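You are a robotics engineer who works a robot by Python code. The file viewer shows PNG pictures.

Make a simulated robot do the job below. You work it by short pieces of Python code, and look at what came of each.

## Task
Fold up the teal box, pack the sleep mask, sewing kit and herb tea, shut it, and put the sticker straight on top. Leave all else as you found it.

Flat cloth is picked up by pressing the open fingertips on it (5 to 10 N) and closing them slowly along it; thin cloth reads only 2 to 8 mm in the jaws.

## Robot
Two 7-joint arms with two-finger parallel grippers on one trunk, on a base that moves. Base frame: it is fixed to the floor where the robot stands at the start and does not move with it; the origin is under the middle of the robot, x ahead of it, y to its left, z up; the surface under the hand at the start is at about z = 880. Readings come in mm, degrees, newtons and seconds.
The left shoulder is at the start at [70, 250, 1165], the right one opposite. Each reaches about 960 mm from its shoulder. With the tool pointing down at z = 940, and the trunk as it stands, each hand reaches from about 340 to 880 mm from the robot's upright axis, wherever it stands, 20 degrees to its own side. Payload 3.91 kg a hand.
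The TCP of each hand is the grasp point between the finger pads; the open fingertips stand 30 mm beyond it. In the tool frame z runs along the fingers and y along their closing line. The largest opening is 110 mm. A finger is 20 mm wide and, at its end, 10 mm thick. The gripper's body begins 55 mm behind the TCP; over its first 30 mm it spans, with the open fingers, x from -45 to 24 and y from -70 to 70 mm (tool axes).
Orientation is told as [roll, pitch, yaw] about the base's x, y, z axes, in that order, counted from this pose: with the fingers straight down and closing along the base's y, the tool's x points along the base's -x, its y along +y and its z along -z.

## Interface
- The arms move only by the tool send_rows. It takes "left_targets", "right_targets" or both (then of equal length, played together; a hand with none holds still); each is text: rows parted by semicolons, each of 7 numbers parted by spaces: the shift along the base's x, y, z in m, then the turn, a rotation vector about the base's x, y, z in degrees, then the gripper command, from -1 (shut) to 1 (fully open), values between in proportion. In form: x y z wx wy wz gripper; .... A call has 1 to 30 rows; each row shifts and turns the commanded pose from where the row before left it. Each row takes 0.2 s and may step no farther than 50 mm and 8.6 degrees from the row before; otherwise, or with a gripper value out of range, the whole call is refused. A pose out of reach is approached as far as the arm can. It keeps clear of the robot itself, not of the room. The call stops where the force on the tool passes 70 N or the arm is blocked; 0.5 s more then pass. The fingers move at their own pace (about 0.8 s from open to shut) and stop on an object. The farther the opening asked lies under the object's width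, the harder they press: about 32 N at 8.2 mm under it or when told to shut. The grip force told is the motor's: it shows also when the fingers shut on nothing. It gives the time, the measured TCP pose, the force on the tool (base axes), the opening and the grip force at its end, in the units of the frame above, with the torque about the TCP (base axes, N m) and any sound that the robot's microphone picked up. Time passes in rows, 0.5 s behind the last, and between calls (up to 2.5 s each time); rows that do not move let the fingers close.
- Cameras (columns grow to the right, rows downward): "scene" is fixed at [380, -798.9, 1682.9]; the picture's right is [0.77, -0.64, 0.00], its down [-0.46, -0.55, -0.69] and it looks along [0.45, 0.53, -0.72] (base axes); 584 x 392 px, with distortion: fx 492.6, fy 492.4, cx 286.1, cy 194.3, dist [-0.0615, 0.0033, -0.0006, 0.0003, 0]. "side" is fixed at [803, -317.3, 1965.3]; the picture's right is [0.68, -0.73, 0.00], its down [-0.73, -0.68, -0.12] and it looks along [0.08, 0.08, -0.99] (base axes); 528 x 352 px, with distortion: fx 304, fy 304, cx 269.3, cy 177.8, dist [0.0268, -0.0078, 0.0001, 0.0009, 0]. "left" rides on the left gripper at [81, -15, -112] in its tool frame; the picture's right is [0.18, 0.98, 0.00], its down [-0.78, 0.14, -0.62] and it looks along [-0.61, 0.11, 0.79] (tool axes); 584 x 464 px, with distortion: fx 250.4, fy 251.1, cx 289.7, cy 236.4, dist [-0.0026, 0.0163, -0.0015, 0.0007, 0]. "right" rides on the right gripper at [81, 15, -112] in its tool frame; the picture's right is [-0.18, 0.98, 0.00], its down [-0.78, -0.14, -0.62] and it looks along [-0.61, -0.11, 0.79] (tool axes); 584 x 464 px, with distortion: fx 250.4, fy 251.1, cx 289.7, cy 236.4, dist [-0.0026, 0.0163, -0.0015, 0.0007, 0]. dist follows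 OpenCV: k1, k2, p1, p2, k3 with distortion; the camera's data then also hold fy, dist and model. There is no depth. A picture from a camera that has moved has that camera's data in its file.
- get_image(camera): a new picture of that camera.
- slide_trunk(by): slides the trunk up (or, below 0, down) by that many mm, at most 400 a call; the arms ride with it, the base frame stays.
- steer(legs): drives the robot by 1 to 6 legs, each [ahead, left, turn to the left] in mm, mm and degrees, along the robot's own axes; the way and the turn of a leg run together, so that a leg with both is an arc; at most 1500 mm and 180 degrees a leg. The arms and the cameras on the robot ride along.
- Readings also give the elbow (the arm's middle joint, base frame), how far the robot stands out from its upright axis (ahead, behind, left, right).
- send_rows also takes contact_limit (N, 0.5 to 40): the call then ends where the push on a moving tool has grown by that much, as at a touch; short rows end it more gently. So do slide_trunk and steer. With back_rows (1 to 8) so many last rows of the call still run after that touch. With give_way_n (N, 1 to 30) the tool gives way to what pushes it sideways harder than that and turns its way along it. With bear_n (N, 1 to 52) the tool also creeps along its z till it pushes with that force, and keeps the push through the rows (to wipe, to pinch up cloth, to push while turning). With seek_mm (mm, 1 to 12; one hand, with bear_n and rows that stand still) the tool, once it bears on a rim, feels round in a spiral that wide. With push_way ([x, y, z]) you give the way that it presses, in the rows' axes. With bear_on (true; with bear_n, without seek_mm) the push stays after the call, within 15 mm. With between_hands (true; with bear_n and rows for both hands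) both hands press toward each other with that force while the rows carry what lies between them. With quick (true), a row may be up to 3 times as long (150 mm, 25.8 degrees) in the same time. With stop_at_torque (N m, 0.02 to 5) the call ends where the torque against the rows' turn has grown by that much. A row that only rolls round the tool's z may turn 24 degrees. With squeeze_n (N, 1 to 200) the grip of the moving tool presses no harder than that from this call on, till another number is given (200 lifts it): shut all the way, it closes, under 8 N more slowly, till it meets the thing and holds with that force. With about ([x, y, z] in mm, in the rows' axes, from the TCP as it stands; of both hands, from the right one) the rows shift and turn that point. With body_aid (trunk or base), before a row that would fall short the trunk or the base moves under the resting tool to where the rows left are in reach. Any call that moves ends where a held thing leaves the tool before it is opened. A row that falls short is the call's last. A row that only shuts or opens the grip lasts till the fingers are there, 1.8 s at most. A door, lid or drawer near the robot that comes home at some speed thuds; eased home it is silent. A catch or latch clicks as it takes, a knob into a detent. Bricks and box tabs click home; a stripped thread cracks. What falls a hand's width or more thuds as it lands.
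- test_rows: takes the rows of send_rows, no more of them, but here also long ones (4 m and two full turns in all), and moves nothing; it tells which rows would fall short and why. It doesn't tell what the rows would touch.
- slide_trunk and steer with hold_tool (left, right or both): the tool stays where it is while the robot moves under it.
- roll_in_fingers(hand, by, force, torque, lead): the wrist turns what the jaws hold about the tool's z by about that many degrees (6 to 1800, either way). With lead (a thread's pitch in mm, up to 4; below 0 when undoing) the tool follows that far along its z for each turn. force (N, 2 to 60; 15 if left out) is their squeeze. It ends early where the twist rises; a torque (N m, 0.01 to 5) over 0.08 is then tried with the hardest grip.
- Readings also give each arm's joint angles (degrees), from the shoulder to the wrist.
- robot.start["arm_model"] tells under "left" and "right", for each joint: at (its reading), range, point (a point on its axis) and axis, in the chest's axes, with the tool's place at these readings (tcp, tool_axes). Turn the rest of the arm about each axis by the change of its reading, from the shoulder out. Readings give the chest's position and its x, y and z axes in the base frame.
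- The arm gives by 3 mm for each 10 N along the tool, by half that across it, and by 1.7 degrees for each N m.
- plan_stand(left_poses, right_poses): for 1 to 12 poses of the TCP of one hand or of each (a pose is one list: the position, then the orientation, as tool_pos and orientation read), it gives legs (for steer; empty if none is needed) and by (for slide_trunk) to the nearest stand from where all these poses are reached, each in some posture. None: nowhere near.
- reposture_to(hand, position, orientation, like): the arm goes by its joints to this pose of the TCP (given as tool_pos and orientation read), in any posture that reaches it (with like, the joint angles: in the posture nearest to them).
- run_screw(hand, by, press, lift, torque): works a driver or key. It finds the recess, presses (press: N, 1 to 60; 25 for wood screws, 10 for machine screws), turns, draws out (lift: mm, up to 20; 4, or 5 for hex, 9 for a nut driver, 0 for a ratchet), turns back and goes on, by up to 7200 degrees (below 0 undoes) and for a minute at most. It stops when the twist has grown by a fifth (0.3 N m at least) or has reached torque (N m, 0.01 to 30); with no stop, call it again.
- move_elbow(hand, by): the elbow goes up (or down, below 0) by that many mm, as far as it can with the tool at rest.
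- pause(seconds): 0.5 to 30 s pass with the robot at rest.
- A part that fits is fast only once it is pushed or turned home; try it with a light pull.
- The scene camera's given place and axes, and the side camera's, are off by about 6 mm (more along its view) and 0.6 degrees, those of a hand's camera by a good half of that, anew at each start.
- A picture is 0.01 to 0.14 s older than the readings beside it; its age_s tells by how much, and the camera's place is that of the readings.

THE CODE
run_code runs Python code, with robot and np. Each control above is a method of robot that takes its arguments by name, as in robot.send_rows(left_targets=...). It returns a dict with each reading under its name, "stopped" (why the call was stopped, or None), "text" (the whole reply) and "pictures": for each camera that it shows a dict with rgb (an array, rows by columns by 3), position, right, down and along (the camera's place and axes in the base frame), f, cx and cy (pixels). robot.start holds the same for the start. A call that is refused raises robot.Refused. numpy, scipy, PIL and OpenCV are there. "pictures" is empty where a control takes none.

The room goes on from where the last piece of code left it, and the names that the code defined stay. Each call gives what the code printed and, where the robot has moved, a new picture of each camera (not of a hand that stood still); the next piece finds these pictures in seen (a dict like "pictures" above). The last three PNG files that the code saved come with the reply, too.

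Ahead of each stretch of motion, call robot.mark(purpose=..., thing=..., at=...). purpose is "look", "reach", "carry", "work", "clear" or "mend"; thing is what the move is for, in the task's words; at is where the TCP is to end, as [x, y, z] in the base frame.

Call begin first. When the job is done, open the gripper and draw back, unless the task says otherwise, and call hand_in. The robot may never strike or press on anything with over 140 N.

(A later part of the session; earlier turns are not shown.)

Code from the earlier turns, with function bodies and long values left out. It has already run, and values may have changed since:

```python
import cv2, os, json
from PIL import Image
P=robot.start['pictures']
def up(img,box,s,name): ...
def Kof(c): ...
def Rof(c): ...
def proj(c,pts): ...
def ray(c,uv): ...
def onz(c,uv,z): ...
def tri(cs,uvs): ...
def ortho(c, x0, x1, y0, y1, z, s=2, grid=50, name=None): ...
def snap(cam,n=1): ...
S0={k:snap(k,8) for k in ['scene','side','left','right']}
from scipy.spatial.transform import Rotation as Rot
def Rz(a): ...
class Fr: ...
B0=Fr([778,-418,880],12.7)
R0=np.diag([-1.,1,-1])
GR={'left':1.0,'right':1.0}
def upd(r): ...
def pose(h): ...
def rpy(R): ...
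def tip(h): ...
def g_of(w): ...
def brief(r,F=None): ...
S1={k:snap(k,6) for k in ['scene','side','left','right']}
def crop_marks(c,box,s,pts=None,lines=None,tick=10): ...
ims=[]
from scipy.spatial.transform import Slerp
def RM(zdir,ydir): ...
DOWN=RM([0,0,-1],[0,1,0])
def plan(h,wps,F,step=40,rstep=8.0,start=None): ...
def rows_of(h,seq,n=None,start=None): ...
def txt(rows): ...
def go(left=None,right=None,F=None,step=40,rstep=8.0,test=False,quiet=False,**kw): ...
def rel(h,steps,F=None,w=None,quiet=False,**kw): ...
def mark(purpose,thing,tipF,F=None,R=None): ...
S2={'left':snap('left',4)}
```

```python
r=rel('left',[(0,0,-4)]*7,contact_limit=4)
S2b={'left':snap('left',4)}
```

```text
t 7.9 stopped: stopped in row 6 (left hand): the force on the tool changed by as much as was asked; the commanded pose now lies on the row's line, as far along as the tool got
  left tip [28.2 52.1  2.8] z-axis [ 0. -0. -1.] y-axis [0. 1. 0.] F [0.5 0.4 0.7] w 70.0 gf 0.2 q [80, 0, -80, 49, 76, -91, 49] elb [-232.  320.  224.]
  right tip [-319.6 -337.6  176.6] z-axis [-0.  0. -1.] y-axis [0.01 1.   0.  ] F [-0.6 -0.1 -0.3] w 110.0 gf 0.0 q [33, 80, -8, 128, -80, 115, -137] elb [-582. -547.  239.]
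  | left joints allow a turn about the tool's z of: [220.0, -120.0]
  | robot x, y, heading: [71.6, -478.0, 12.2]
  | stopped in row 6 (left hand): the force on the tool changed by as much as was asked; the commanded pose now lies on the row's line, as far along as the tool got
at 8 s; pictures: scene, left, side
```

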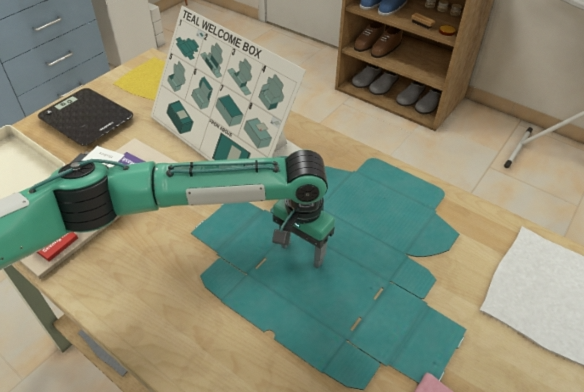

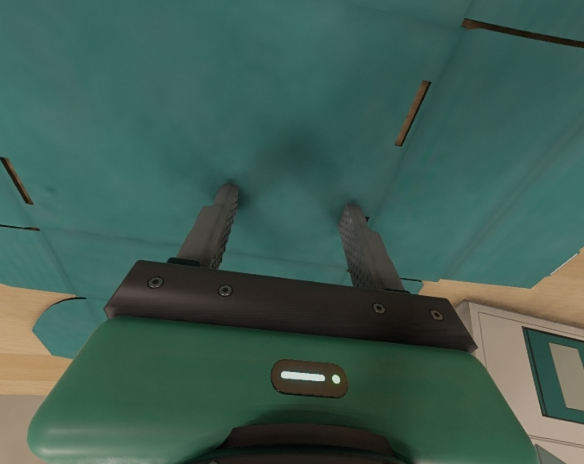

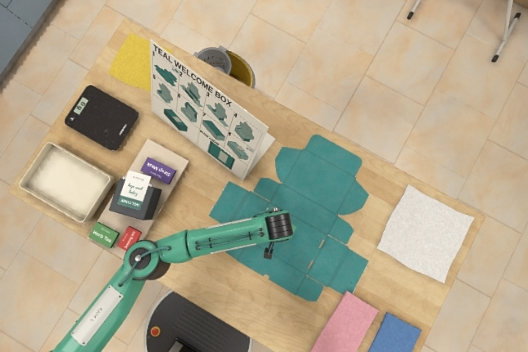

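```python
from scipy.optimize import least_squares
from scipy.ndimage import map_coordinates, gaussian_filter
def corr(c,e):
    d=dict(c);R=Rof(c)
    Rn=Rot.from_rotvec(e[3:6],degrees=True).as_matrix()@R
    d['position']=c['position']+R.T@e[:3];d['right'],d['down'],d['along']=Rn
    return d
DN=['fx','ey','et','owx','owy','iy','ix0','ix1','dy','ty','tx','s0','s1','sx0','sx1']
D0=np.array([153,185.7,148.5,77.5,194.8,276.7,73,70,174.5,101.5,372.5,108.3,113,24.5,56])
def segs(D):
    fx,ey,et,owx,owy,iy,ix0,ix1,dy,ty,tx,s0,s1,sx0,sx1=D
    S=[]  # (a,b,outward normal)
    for s in(1,-1):
        S+=[((-fx,s*20),(-fx,s*110),(-1,0)),((-132,s*ey),(-86,s*ey),(0,s)),((132,s*ey),(86,s*ey),(0,s)),
            ((-ix0,s*203),(-ix1,s*273),(-1,0)),((ix0,s*203),(ix1,s*273),(1,0)),((-22,s*iy),(22,s*iy),(0,s)),
            ((222,s*dy),(266,s*dy),(0,s)),((306,s*ty),(350,s*ty),(0,s)),((tx,0),(tx,s*78),(1,0))]
        for q in(1,-1):
            S+=[((q*(sx0+3),s*s0),(q*(sx1-3),s*s0),(0,s)),((q*(sx0+3),s*s1),(q*(sx1-3),s*s1),(0,-s)),
                ((q*sx0,s*(s0+s1)/2),(q*sx0,s*(s0+s1)/2),(q,0)),((q*sx1,s*(s0+s1)/2),(q*sx1,s*(s0+s1)/2),(-q,0))]
    return S
def samples(D):
    Ps=[];Ns=[];T=[]
    for (a,b,n),(a0,b0,_) in zip(segs(D),segs(D0)):
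        k=max(1,int(np.hypot(a0[0]-b0[0],a0[1]-b0[1])/7))
        for t in (np.arange(k)+.5)/k:
            Ps.append([a[0]+(b[0]-a[0])*t,a[1]+(b[1]-a[1])*t,0]);Ns.append([n[0],n[1],0]);T.append(abs(a0[0])<60 and 105<abs(a0[1])<116)
    return np.array(Ps),np.array(Ns,float),np.array(T)
views=[('left',S0['left']),('left',S1['left']),('left',S2['left']),('left',S2b['left']),('right',S0['right']),('right',S1['right']),('scene',S0['scene']),('side',S0['side'])]
cams=['left','right','scene','side']
def toolcam(h):
    c=dict(S1[h]);s=-1 if h=='left' else 1
    R=Rof(P[h])@(Rot.from_euler('xyz',robot.start[h+'_orientation'],degrees=True).as_matrix()@R0)
    c['position']=np.array([81,15*s,-112.]);c['right'],c['down'],c['along']=R;return c
TC={h:toolcam(h) for h in('left','right')}
FT={'left':([[10,-55,30],[-10,-55,30],[10,55,30],[-10,55,30]],[[205.3,179.3],[206.3,207.5],[374.5,207.2],[364.3,231]]),
    'right':([[10,-55,30],[-10,-55,30],[10,55,30],[-10,55,30]],[[207.3,205.5],[218.2,229.8],[388,175.8],[386,205]])}
for h in FT: print(h,(proj(TC[h],FT[h][0])-FT[h][1]).round(1).tolist())
def unpack(x):
    E={k:x[6*i:6*i+6] for i,k in enumerate(cams)};bp=x[24:28];D=x[28:43];V=x[43:].reshape(-1,6)
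    return E,bp,D,V
x=np.r_[np.zeros(24),[4,-4,0,2],D0,np.zeros(6*len(views))]
def world(bp,Ps): return B0.w(Ps@Rz(bp[2]).T+[bp[0],bp[1],bp[3]])
def detect(x,rng,useslots):
    E,bp,D,V=unpack(x);Ps,Ns,T=samples(D);obs=[]
    for vi,(k,c) in enumerate(views):
        cc=corr(corr(c,E[k]),V[vi]);im=c['rgb'].astype(float)
        Rr=im[...,0];G=im[...,1]
        u=proj(cc,world(bp,Ps));u2=proj(cc,world(bp,Ps+Ns));tg=proj(cc,world(bp,Ps+Ns[:,[1,0,2]]))-u
        o=[]
        for i in range(len(Ps)):
            if not np.isfinite(u[i]).all() or not(8<u[i,0]<im.shape[1]-8 and 8<u[i,1]<im.shape[0]-8): continue
            n=np.array([-tg[i,1],tg[i,0]]);n/=np.linalg.norm(n)
            if n@(u2[i]-u[i])<0:n=-n
            sc=n@(u2[i]-u[i])
            if T[i] and (not useslots or sc<0.9): continue
            rr=min(rng*max(sc,.6),2.6*sc) if T[i] else rng*max(sc,.6)
            s=np.linspace(-rr,rr,41);q=u[i]+s[:,None]*n
            a=map_coordinates(Rr,q[:,::-1].T,order=1);g=map_coordinates(G,q[:,::-1].T,order=1)
            if not(g[0]-a[0]>30 and a[-1]-g[-1]>10 and g[0]>95): continue
            f=g-a;th=(f[0]+f[-1])/2;j=np.argmax(f<th)
            s0=s[j-1]+(s[j]-s[j-1])*(f[j-1]-th)/(f[j-1]-f[j])
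            o.append((i,u[i]+s0*n,n))
        obs.append(o)
    return obs
def res(x,obs):
    E,bp,D,V=unpack(x);Ps,Ns,T=samples(D);W=world(bp,Ps);r=[]
    for vi,(k,c) in enumerate(views):
        o=obs[vi]
        if o:
            u=proj(corr(corr(c,E[k]),V[vi]),W[[a[0] for a in o]])
            r.append(((u-np.array([a[1] for a in o]))*np.array([a[2] for a in o])).sum(1)/0.8)
        r.append(V[vi]/(np.array([.7]*3+[.1]*3) if k in FT else 1e-2))
    for k in cams: r.append(E[k]/(np.array([3.5,3.5,5,.4,.4,.4]) if k in FT else np.array([6,6,10,.6,.6,.6])))
    for h in FT: r.append((proj(corr(TC[h],E[h]),FT[h][0])-FT[h][1]).ravel()/1.0)
    r.append((D-D0)/3);r.append([(bp[3]-2)/.5])
    return np.concatenate(r)
for rng,us in[(11,0),(6,0),(4,1),(3,1)]:
    obs=detect(x,rng,us);s=least_squares(res,x,args=(obs,),loss='soft_l1',max_nfev=15);x=s.x
    print([len(o) for o in obs],np.sqrt(np.mean(s.fun**2)))
E,bp,D,V=unpack(x)
for k in cams:print(k,E[k].round(2))
print(bp.round(2),dict(zip(DN,D.round(1))));print(V.round(2))
for h in FT: print(h,(proj(corr(TC[h],E[h]),FT[h][0])-FT[h][1]).round(1).tolist())
```

```text
left [[-1.5, -6.2], [-1.5, -5.7], [2.5, -5.6], [1.5, -4.6]]
right [[-3.9, -3.6], [-3.7, -3.2], [-11.5, -2.8], [-10.4, -3.3]]
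[28, 89, 20, 17, 19, 32, 143, 144] 1.0285704257724568
[28, 90, 18, 17, 25, 31, 142, 144] 0.5142129784234309
[27, 91, 25, 26, 28, 31, 142, 143] 0.221290403793999
[27, 91, 27, 27, 28, 31, 142, 143] 0.2072688159645288
left [ 0.42 -3.26 -4.48  0.07  0.04  0.21]
right [-3.52 -4.26  5.51  0.56  0.26 -0.01]
scene [ 2.58  0.67 -4.06 -0.13 -0.09  0.25]
side [ 1.21  0.71  5.79  0.16 -0.09 -0.37]
[ 3.41 -7.03  0.05  1.64] {'fx': np.float64(154.2), 'ey': np.float64(187.1), 'et': np.float64(148.5), 'owx': np.float64(77.5), 'owy': np.float64(194.8), 'iy': np.float64(278.8), 'ix0': np.float64(73.5), 'ix1': np.float64(70.9), 'dy': np.float64(175.4), 'ty': np.float64(102.3), 'tx': np.float64(376.0), 's0': np.float64(109.3), 's1': np.float64(113.9), 'sx0': np.float64(24.0), 'sx1': np.float64(55.8)}
[[-0.32  0.27  0.03  0.    0.    0.03]
 [-0.13 -0.14 -0.24  0.    0.   -0.03]
 [ 0.03 -0.41 -0.87  0.    0.05  0.04]
 [ 0.28 -0.09  0.24 -0.02 -0.04 -0.01]
 [ 0.47  0.22 -0.2   0.04 -0.1   0.01]
 [ 0.08  0.46  0.17  0.02  0.06 -0.03]
 [ 0.    0.   -0.   -0.   -0.    0.  ]
 [ 0.    0.    0.    0.   -0.   -0.  ]]
left [[0.7, 0.3], [0.4, -0.5], [-0.2, 0.3], [-0.8, 0.2]]
right [[-0.2, -0.4], [0.3, 0.4], [-0.5, -0.6], [-0.4, -0.3]]
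at 8 s; pictures: none, as the robot has not moved
```

```python
EC={k:E[k].copy() for k in cams}
def cal(k,c): return corr(c,EC[k])
def look(k,n=4): return cal(k,snap(k,n))
ortho(B0.cam(cal('side',S0['side'])),-400,420,-600,700,1,1.1,50,'a.png')
ortho(B0.cam(cal('right',S1['right'])),-400,-100,-500,100,0,2.3,50,'b.png')
ortho(B0.cam(cal('scene',S1['scene'])),-400,420,-300,800,0,1.2,50,'c.png');
```

```text
at 8 s; pictures: a.png, b.png, c.png
```

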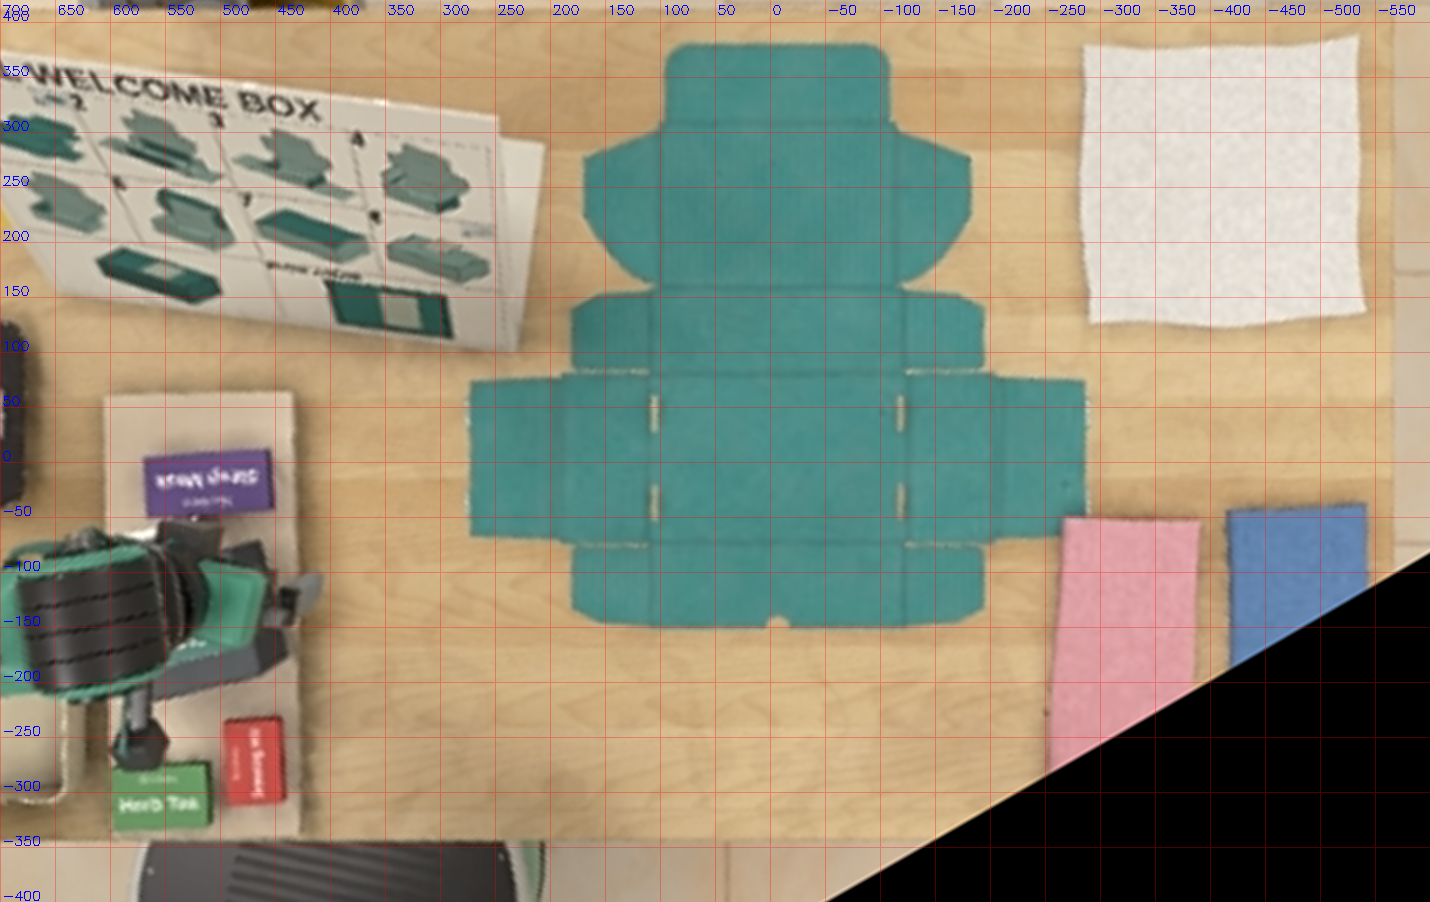

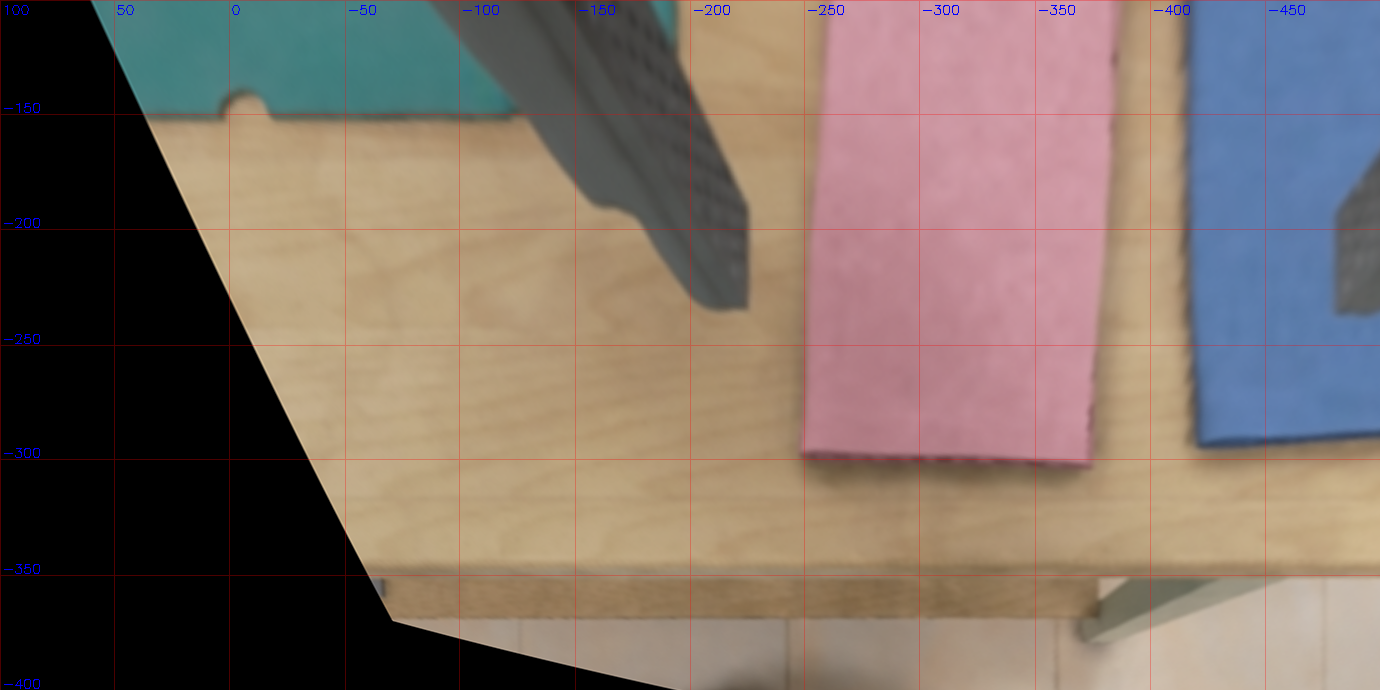

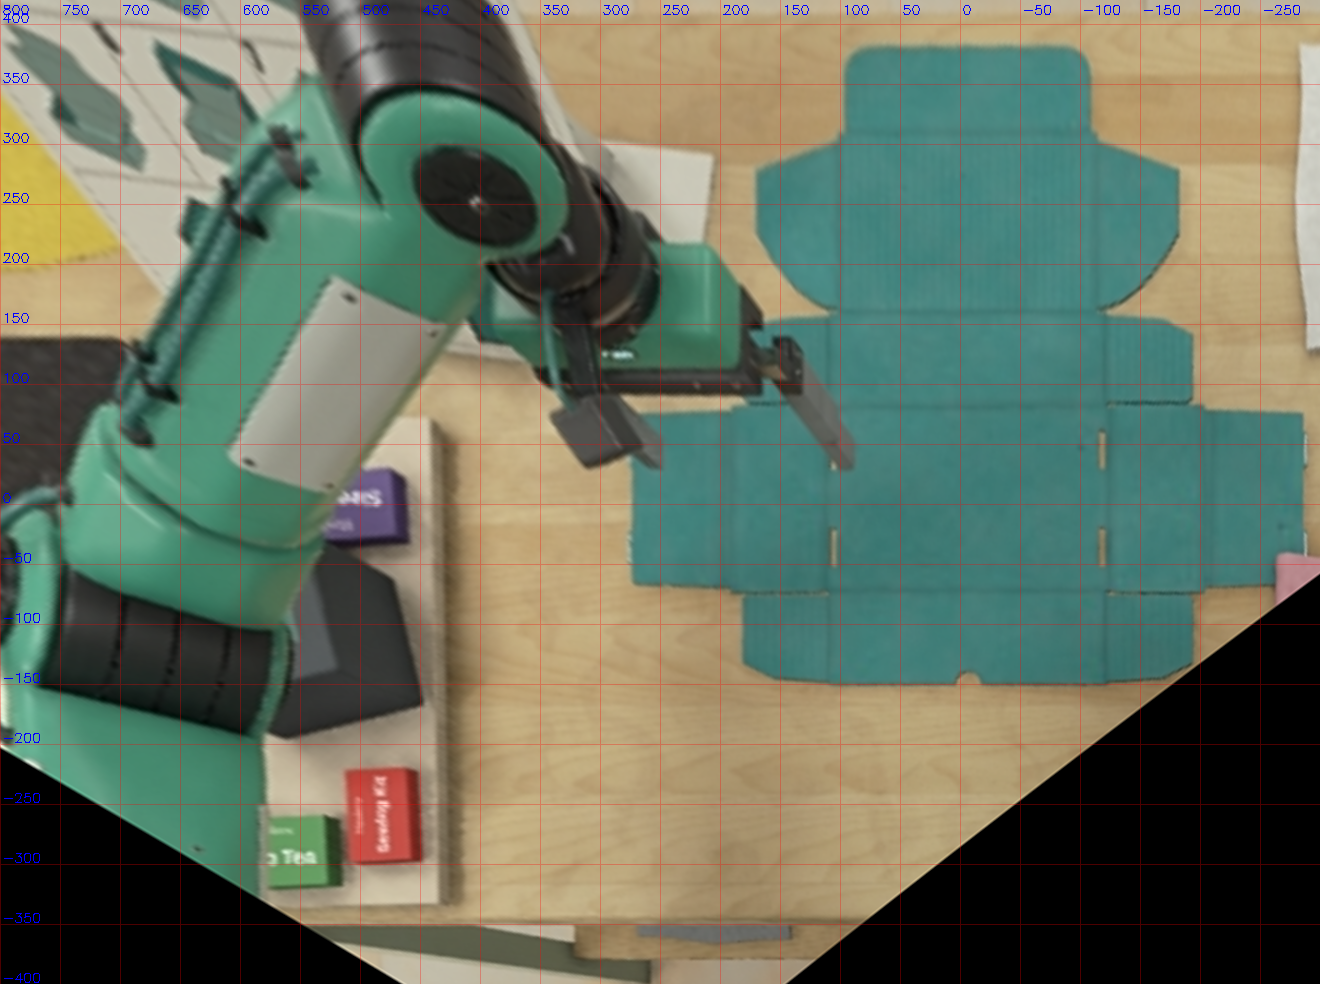

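```python
mark('carry','teal box',[28-224,52+56,2])
r=rel('left',[(0,0,0),(0,0,0),(-1,6,0),(-2,8,0),(-4,8,0),(-7,7,0),(-12,4,0),(-16,2,0)],bear_n=6,bear_on=True)
c=look('side');ortho(B0.cam(c),-400,420,-600,700,1,1.1,50,'a.png');
```

```text
t 10.0 stopped: None
  left tip [-13.7  88.    2.9] z-axis [ 0.01  0.   -1.  ] y-axis [-0.  1.  0.] F [0.8 1.  3.7] w 69.9 gf 0.1 q [78, 9, -79, 67, 75, -94, 57] elb [-237.  386.  207.]
  right tip [-319.8 -337.2  176.9] z-axis [-0.  0. -1.] y-axis [0.01 1.   0.  ] F [-0.  -0.1 -0.6] w 110.0 gf 0.0 q [33, 81, -8, 128, -80, 115, -137] elb [-581. -550.  241.]
  | left joints allow a turn about the tool's z of: [220.0, -120.0]
  | robot x, y, heading: [71.6, -477.9, 12.2]
at 10 s; pictures: scene, left, side, a.png
```

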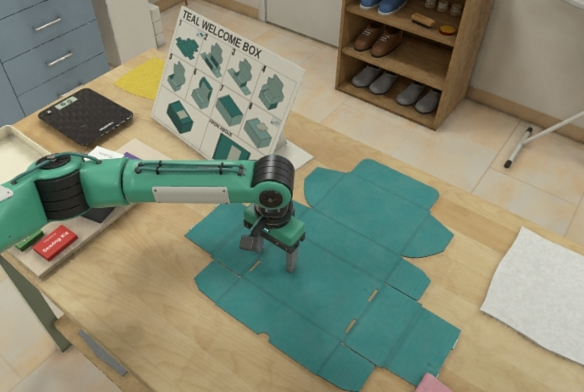

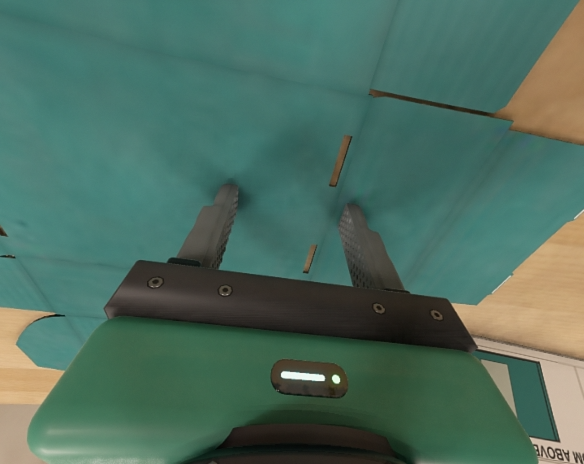

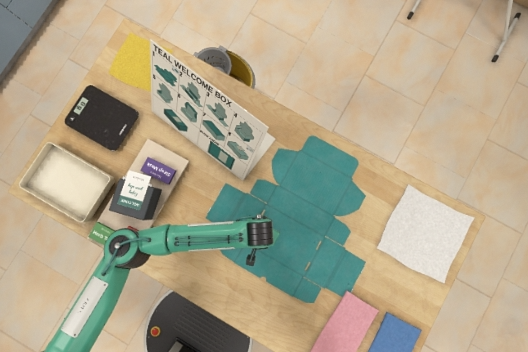

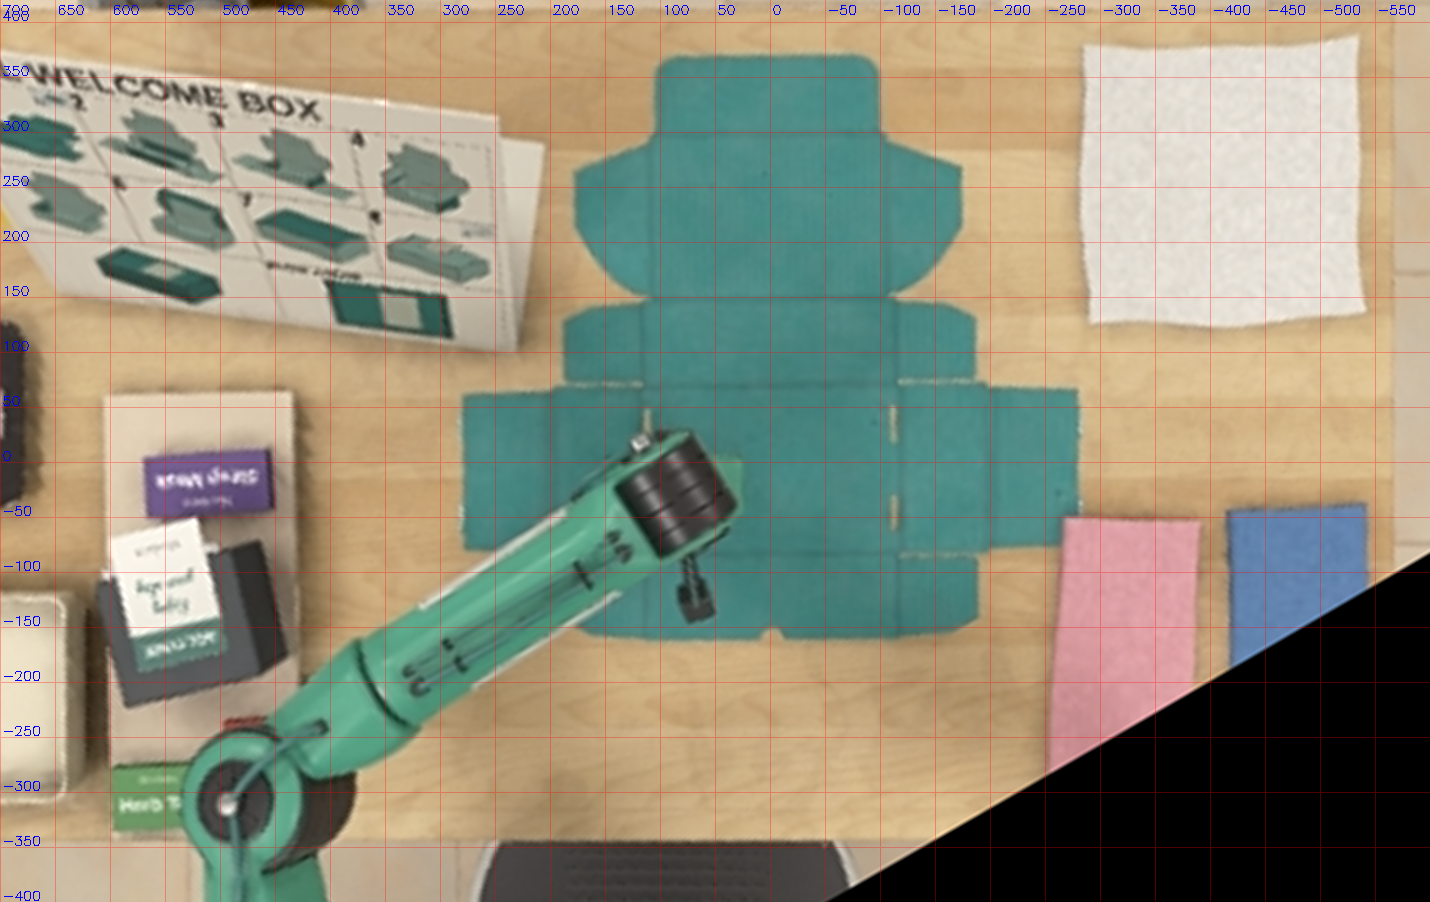

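```python
def fitflat(cs,init,sel=None,rngs=(8,4,3)):
    Ps,Ns,T=samples(D)
    if sel is not None:
        m=sel(Ps);Ps,Ns,T=Ps[m],Ns[m],T[m]
    b=np.array(init,float)
    for rng in rngs:
        obs=[]
        for c in cs:
            im=c['rgb'].astype(float);bp_=np.r_[b,1.7]
            u=proj(c,world(bp_,Ps));u2=proj(c,world(bp_,Ps+Ns));tg=proj(c,world(bp_,Ps+Ns[:,[1,0,2]]))-u
            for i in range(len(Ps)):
                if not np.isfinite(u[i]).all() or not(8<u[i,0]<im.shape[1]-8 and 8<u[i,1]<im.shape[0]-8): continue
                n=np.array([-tg[i,1],tg[i,0]]);n/=np.linalg.norm(n)
                if n@(u2[i]-u[i])<0:n=-n
                sc=n@(u2[i]-u[i])
                if T[i] and (rng>4 or sc<.9): continue
                rr=min(rng*max(sc,.6),2.6*sc) if T[i] else rng*max(sc,.6)
                s=np.linspace(-rr,rr,41);q=u[i]+s[:,None]*n
                a=map_coordinates(im[...,0],q[:,::-1].T,order=1);g=map_coordinates(im[...,1],q[:,::-1].T,order=1)
                if not(g[0]-a[0]>30 and a[-1]-g[-1]>10 and g[0]>85): continue
                f=g-a;th=(f[0]+f[-1])/2;j=np.argmax(f<th)
                obs.append((c,i,u[i]+(s[j-1]+(s[j]-s[j-1])*(f[j-1]-th)/(f[j-1]-f[j]))*n,n))
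        def rf(b):
            W=world(np.r_[b,1.7],Ps);U={id(c):proj(c,W) for c in cs}
            return np.array([(U[id(c)][i]-q)@n for c,i,q,n in obs])
        s=least_squares(rf,b,loss='soft_l1',f_scale=.5);b=s.x
    print('fit',b.round(2),'n',len(obs),'rms',np.sqrt(np.mean(s.fun**2)).round(2));return b
b=fitflat([look('side'),look('scene')],[-7,0,0])
r=rel('left',[(0,0,0)]*5,bear_n=10,bear_on=True)
r=rel('left',[(-2,5,0),(-4,7,0),(-5,7,0),(-7,5,0)],bear_n=10,bear_on=True)
b=fitflat([look('side'),look('scene')],b+[-18,24,0],rngs=(25,12,6,3))
```

```text
fit [-7.04 -0.73  0.53] n 256 rms 0.05
t 11.1 stopped: None
  left tip [-13.8  88.    2.7] z-axis [ 0.  0. -1.] y-axis [-0.  1.  0.] F [ 2.9  1.5 10. ] w 69.9 gf 0.1 q [78, 9, -78, 67, 75, -94, 57] elb [-239.  387.  204.]
  right tip [-320.  -337.5  176.7] z-axis [-0.  0. -1.] y-axis [0.01 1.   0.  ] F [ 0.4 -0.7  0.8] w 110.0 gf 0.1 q [33, 80, -8, 128, -80, 115, -137] elb [-584. -547.  241.]
  | left joints allow a turn about the tool's z of: [220.0, -120.0]
  | robot x, y, heading: [71.6, -478.0, 12.2]
t 12.3 stopped: None
  left tip [-30.7 110.8   2.2] z-axis [ 0.01  0.   -1.  ] y-axis [-0.  1.  0.] F [ 4.1 -2.5  9.2] w 69.9 gf 0.3 q [77, 14, -78, 74, 75, -94, 59] elb [-244.  414.  203.]
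  right tip [-320.  -337.4  176.9] z-axis [-0.  0. -1.] y-axis [0.01 1.   0.  ] F [0.3 0.  0.2] w 110.0 gf 0.0 q [33, 80, -8, 128, -80, 115, -137] elb [-584. -547.  241.]
  | left joints allow a turn about the tool's z of: [230.0, -120.0]
  | robot x, y, heading: [71.6, -478.0, 12.2]
fit [-16.69   9.51   0.64] n 253 rms 0.06
at 12 s; pictures: scene, left, side
```

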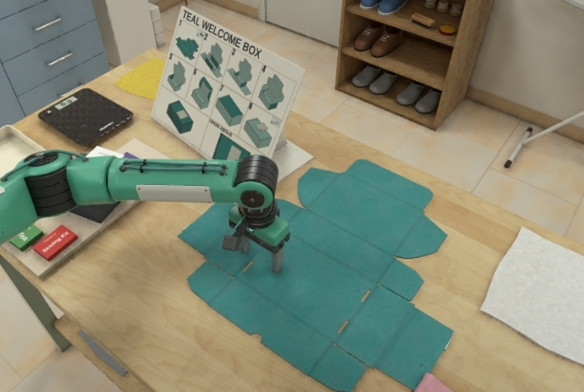

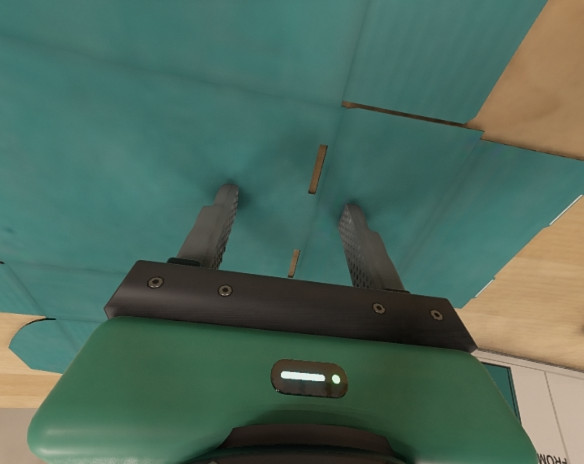

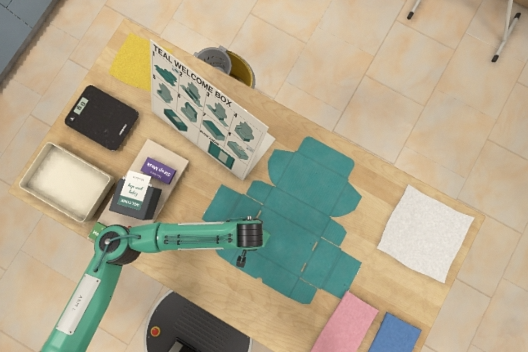

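```python
def mkframe(b): return Fr(B0.w([b[0],b[1],0]),B0.a+b[2])
BF=mkframe(b)
def pitched(a,y=(0,1,0)): a=np.radians(a);return RM([np.sin(a),0,-np.cos(a)],y)
Rp=pitched(12)
tl=BF.l(tip('left'));print(tl)
L=[(tl+[5,8,22],None,50),([80,198,30],Rp,0,30),([90.5,200.5,14],Rp,0,16),([90.5,200.5,7],Rp,0,7)]
Rr=[([0,-215,90],Rp,0,45),([80,-201,35],Rp,0,35),([90.5,-200,14],Rp,0,16),([90.5,-200,7],Rp,0,7)]
go(left=L,right=Rr,F=BF,test=True)
```

```text
[-12.85794085 101.44724402   2.20073108]
14 rows: every row is in reach
at 12 s; pictures: scene, side
```

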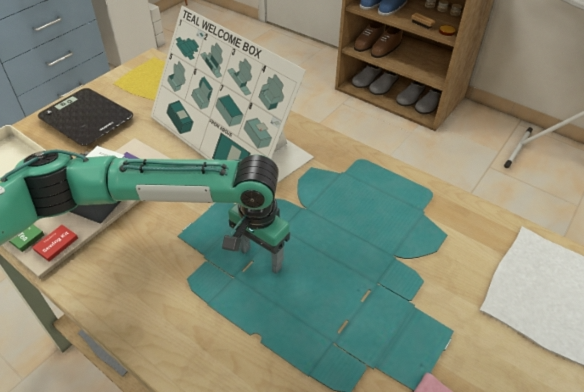

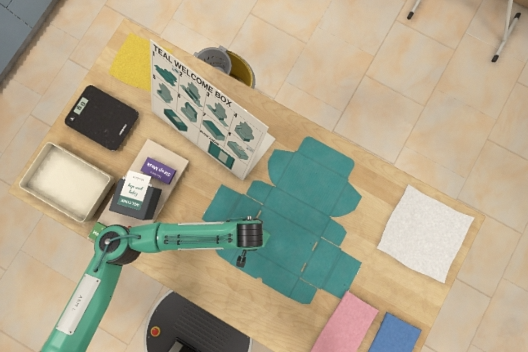

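```python
cs=[cal('scene',S0['scene']),cal('side',S0['side'])]
p,e=tri(cs,[[305.3,69.7],[268,127.3]]);print('card top right',B0.l(p).round(),e)
ctop=B0.l(p)
p,e=tri([cal('scene',S0['scene']),cal('left',S0['left'])],[[97.5,146.3],[435,156.5]]);print('sticker corner',B0.l(p).round(),e)
if ctop[0]>140:
    mark('reach','teal box',[90.5,200.5,2],BF,Rp)
    r=go(left=L,right=Rr,F=BF)
```

```text
card top right [248. 210. 263.] [0.038422779085421216, 0.03842277908564528]
sticker corner [-56. 566.  80.] [0.2214226147460088, 0.2214226147459597]
t 15.9 stopped: None
  left tip [ 89.3 200.    3. ] z-axis [ 0.2  -0.   -0.98] y-axis [0. 1. 0.] F [ 0.1 -0.2  0.3] w 0.0 gf 22.7 q [78, 20, -78, 67, 68, -85, 46] elb [-232.  456.  207.]
  right tip [  90.2 -199.9    8.5] z-axis [ 0.2  -0.   -0.98] y-axis [ 0.  1. -0.] F [ 0.4 -0.1  0.6] w 0.2 gf 24.3 q [72, 33, -65, 68, -116, 87, -151] elb [-288. -366.  186.]
  | left joints allow a turn about the tool's z of: [220.0, -130.0]
  | right joints allow a turn about the tool's z of: [340.0, -20.0]
  | robot x, y, heading: [71.6, -478.0, 12.2]
at 16 s; pictures: scene, right, left, side
```

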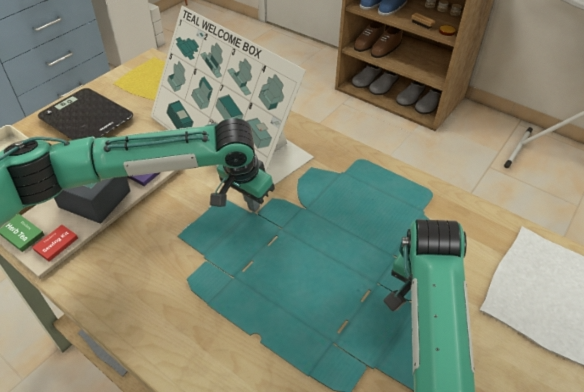

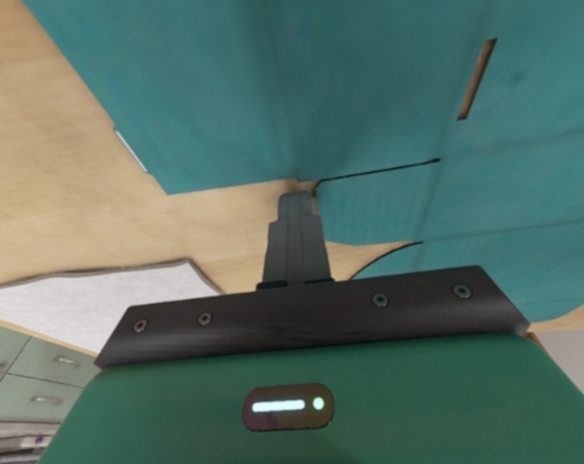

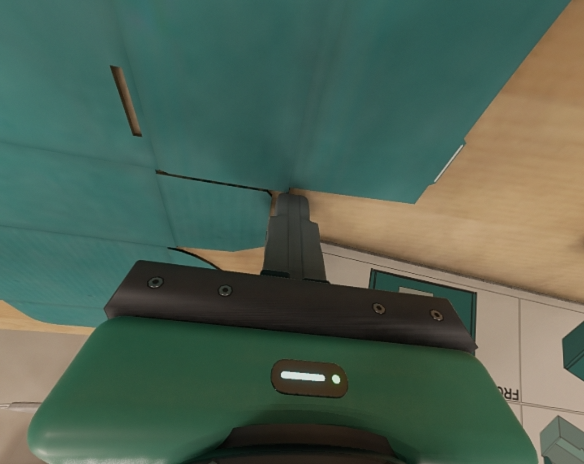

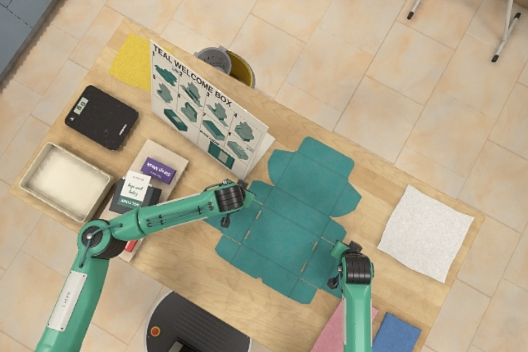

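```python
def rel2(ls,rs,F=None,quiet=False,**kw):
    F=F or B0
    mk=lambda h,st:txt([list(F.R@np.array(s[:3],float)/1000)+list(F.R@np.array(s[3:6] if len(s)>3 else [0,0,0],float))+[GR[h]] for s in st])
    r=upd(robot.send_rows(left_targets=mk('left',ls),right_targets=mk('right',rs),**kw))
    if not quiet: brief(r,F)
    return r
mark('carry','teal box',B0.l(tip('left'))+[-207,42,0],B0,Rp)
r=rel2([(0,0,0)]*5,[(0,0,-3),(0,0,-2)]+[(0,0,0)]*3,bear_n=3.5,bear_on=True)
st=[(-2,3,0),(-4,4,0),(-6,4,0),(-8,4,0),(-10,3,0),(-12,3,0)]
r=rel2(st,st,bear_n=3.5,bear_on=True)
b1=fitflat([look('side'),look('scene')],b+[-38,18,0],rngs=(25,12,6,3))
```

```text
t 17.2 stopped: None
  left tip [ 70.3 210.5   2.5] z-axis [ 0.2   0.   -0.98] y-axis [-0.01  1.    0.  ] F [-0.9 -0.5  3.4] w 0.0 gf 23.0 q [78, 20, -78, 66, 68, -84, 46] elb [-253.  463.  209.]
  right tip [  76.4 -188.9    2.9] z-axis [ 0.2   0.   -0.98] y-axis [-0.01  1.   -0.  ] F [-2.1 -0.2  3.2] w 0.2 gf 24.1 q [72, 32, -65, 67, -116, 87, -151] elb [-304. -357.  185.]
  | left joints allow a turn about the tool's z of: [220.0, -130.0]
  | right joints allow a turn about the tool's z of: [340.0, -20.0]
  | robot x, y, heading: [71.6, -478.0, 12.2]
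t 18.9 stopped: None
  left tip [ 32.7 231.1   2.2] z-axis [ 0.22 -0.   -0.98] y-axis [-0.01  1.   -0.01] F [ 8.2 -2.2 11. ] w 0.0 gf 23.0 q [76, 27, -77, 78, 66, -86, 51] elb [-272.  505.  199.]
  right tip [  36.9 -168.5    2.3] z-axis [ 0.22 -0.   -0.98] y-axis [-0.01  1.   -0.  ] F [ 3.5 -1.2  8.5] w 0.2 gf 23.5 q [69, 36, -66, 79, -116, 88, -143] elb [-320. -377.  174.]
  | left joints allow a turn about the tool's z of: [220.0, -170.0]
  | right joints allow a turn about the tool's z of: [340.0, -30.0]
  | robot x, y, heading: [71.6, -477.9, 12.3]
fit [-53.31  27.16   0.43] n 209 rms 0.05
at 19 s; pictures: scene, right, left, side
```

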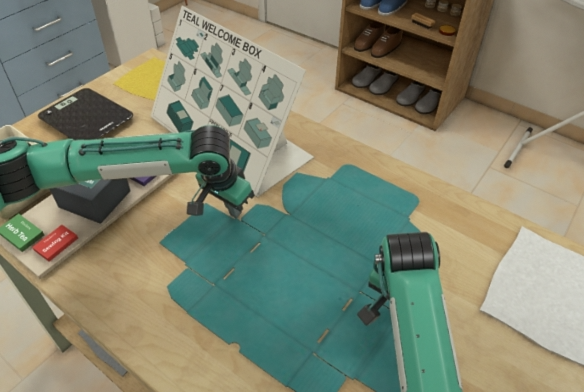

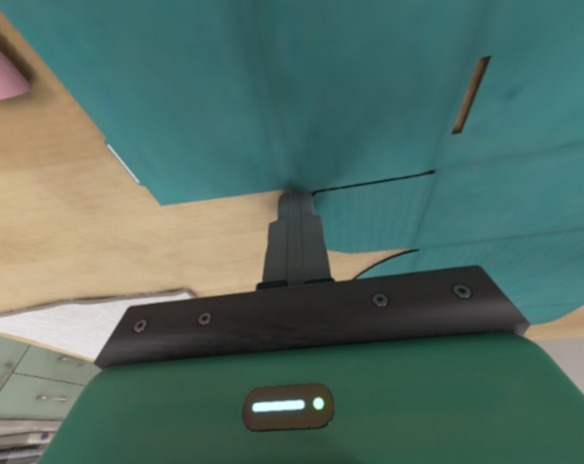

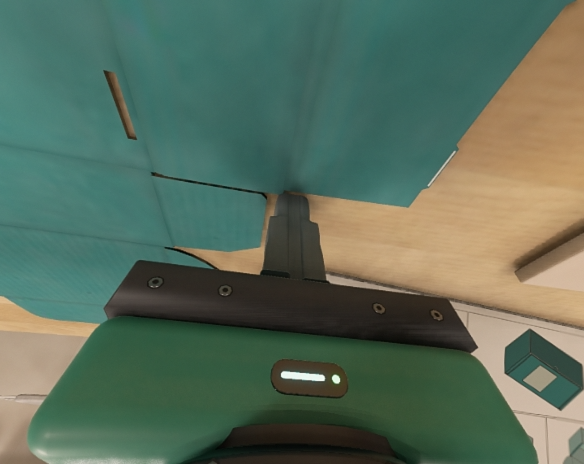

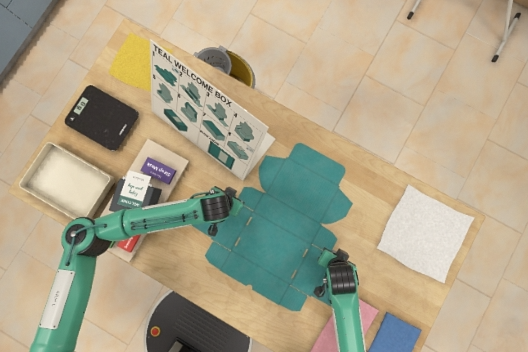

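```python
st=[(-8,3,0.5),(-12,3,0.5),(-14,3,0),(-15,2.5,0),(-15,2,0),(-15,2,0),(-15,2,0),(-15,1.5,0),(-15,1.5,0),(-15,1,0),(-13,.5,0),(-10,0,0),(-6,0,0)]
r=rel2(st,st,bear_n=3)
b2=fitflat([look('side'),look('scene')],b1+[-168,22,0],rngs=(25,12,6,3))
```

```text
t 22.0 stopped: None
  left tip [-134.6  255.3    1.5] z-axis [ 0.21  0.   -0.98] y-axis [-0.01  1.   -0.  ] F [ 9.4  0.7 13.6] w 0.0 gf 23.2 q [69, 42, -75, 114, 64, -92, 69] elb [-332.  593.  177.]
  right tip [-130.5 -146.     2.3] z-axis [ 0.22 -0.   -0.98] y-axis [-0.01  1.   -0.  ] F [10.1 -0.5 15.9] w 0.2 gf 23.4 q [62, 50, -66, 114, -116, 92, -123] elb [-388. -448.  168.]
  | left joints allow a turn about the tool's z of: [250.0, -120.0]
  | right joints allow a turn about the tool's z of: [310.0, -50.0]
  | robot x, y, heading: [71.5, -478.0, 12.2]
fit [-220.18   49.95    0.63] n 150 rms 0.09
at 22 s; pictures: scene, right, left, side
```

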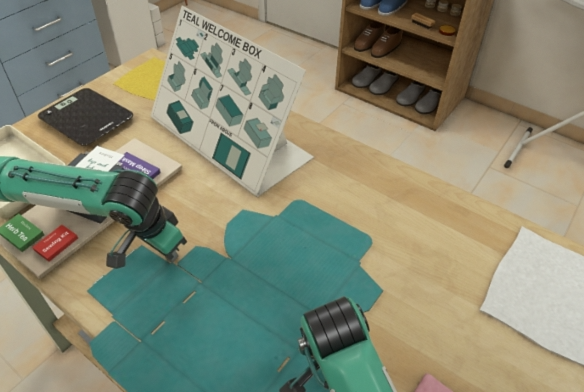

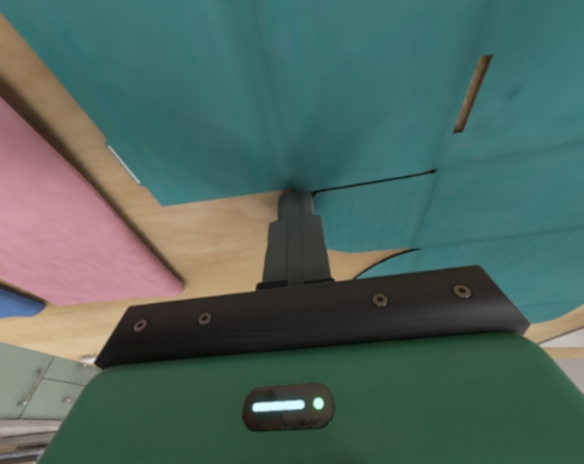

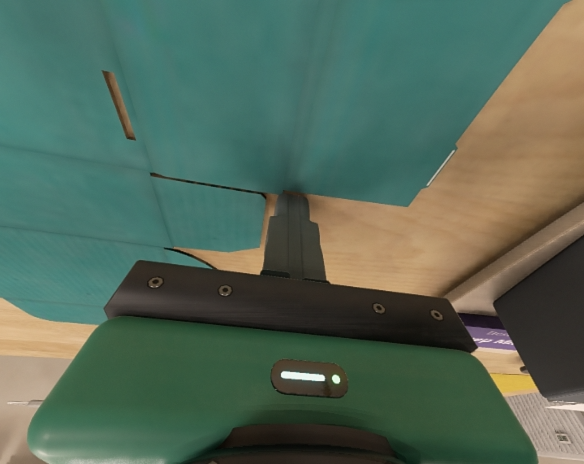

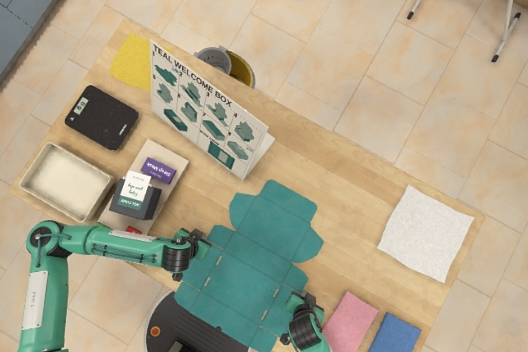

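```python
mark('clear','teal box',B0.l(tip('left'))+[0,0,140],B0,Rp)
r=upd(robot.slide_trunk(by=140));brief(r)
b2=fitflat([look('side'),look('scene'),look('left'),look('right')],b2,rngs=(6,3))
BF=mkframe(b2)
def slant(tilt,yaw,roll=0):
    # tool leaning by tilt from straight down, pointing toward the heading yaw (deg, in the frame); roll about tool z
    return Rz(yaw)@pitched(tilt)@Rz(roll)
def arc_front(R,Y,ths):
    out=[]
    V=np.array([[x,y,z] for x in(-10,10) for y in(-10,10) for z in(0,-60)],float)@R.T
    from scipy.spatial import ConvexHull
    V2=V[:,[0,2]];hull=V2[ConvexHull(V2).vertices]
    pts=np.concatenate([a+(b-a)*np.linspace(0,1,60)[:,None] for a,b in zip(hull,np.roll(hull,-1,0))])
    for th in ths:
        t=np.radians(th);d=np.array([-np.cos(t),np.sin(t)]);n=np.array([-np.sin(t),-np.cos(t)])
        rr=np.interp(th,[0,45,90,135],[70,60,52,48])
        m=(pts@d+rr)<=78
        off=-(pts[m]@n).min()+1
        q=np.array([-76.2,1])+d*rr+n*off
        out.append([q[0],Y,q[1]])
    return np.array(out)
Rf=slant(45,20)
A=arc_front(Rf,-65,np.arange(0,136,7.5));print(A.round(1))
Rw=[([-60,-150,120],slant(28,10),0),([-180,-80,25],Rf,0),([-175,-72,-22],Rf,0,25),(A[0]+[0,0,-6],Rf,0,15)]+[(a,Rf,0) for a in A]
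Lw=[([28,65,45],DOWN,70),([25,55,8],DOWN,70,20)]
go(left=Lw,right=Rw,F=BF,test=True);
```

```text
t 24.4 stopped: None
  left tip [-137.8  256.1  136.4] z-axis [ 0.2  -0.   -0.98] y-axis [-0.01  1.   -0.  ] F [ 0.4  0.2 -0.5] w 0.0 gf 22.4 q [69, 42, -76, 114, 64, -92, 69] elb [-335.  593.  315.]
  right tip [-132.7 -145.8  135.9] z-axis [ 0.21 -0.   -0.98] y-axis [-0.01  1.   -0.  ] F [ 0.  -0.8 -0.3] w 0.2 gf 23.5 q [62, 50, -66, 114, -116, 92, -123] elb [-391. -450.  306.]
  | robot x, y, heading: [71.6, -478.0, 12.2]
fit [-222.06   49.67    0.6 ] n 274 rms 0.29
[[-146.2  -65.   -25.8]
 [-147.1  -65.   -14.2]
 [-146.3  -65.    -2.9]
 [-143.9  -65.     7.5]
 [-140.1  -65.    17. ]
 [-134.8  -65.    25.9]
 [-128.3  -65.    33.7]
 [-122.5  -65.    39.5]
 [-116.3  -65.    44. ]
 [-109.6  -65.    47.8]
 [-102.5  -65.    50.6]
 [ -95.   -65.    52.3]
 [ -87.3  -65.    53. ]
 [ -79.5  -65.    53.2]
 [ -71.7  -65.    52.2]
 [ -64.1  -65.    50.1]
 [ -56.9  -65.    46.8]
 [ -50.3  -65.    42.5]
 [ -44.9  -65.    37.6]]
33 rows: right hand would fall short: row 3, 4, 5, 6, 7, 8, 9, 10, 11, 12, 13, 14, 15, 16, 17 (row 3: joint 4 at its end (1 is at the shoulder); short by 28.0 mm and 3.0 degrees; another posture of the arm reaches the last pose; with body_aid the robot looks for a place from which the rows are in reach)
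at 24 s; pictures: scene, right, left, side
```

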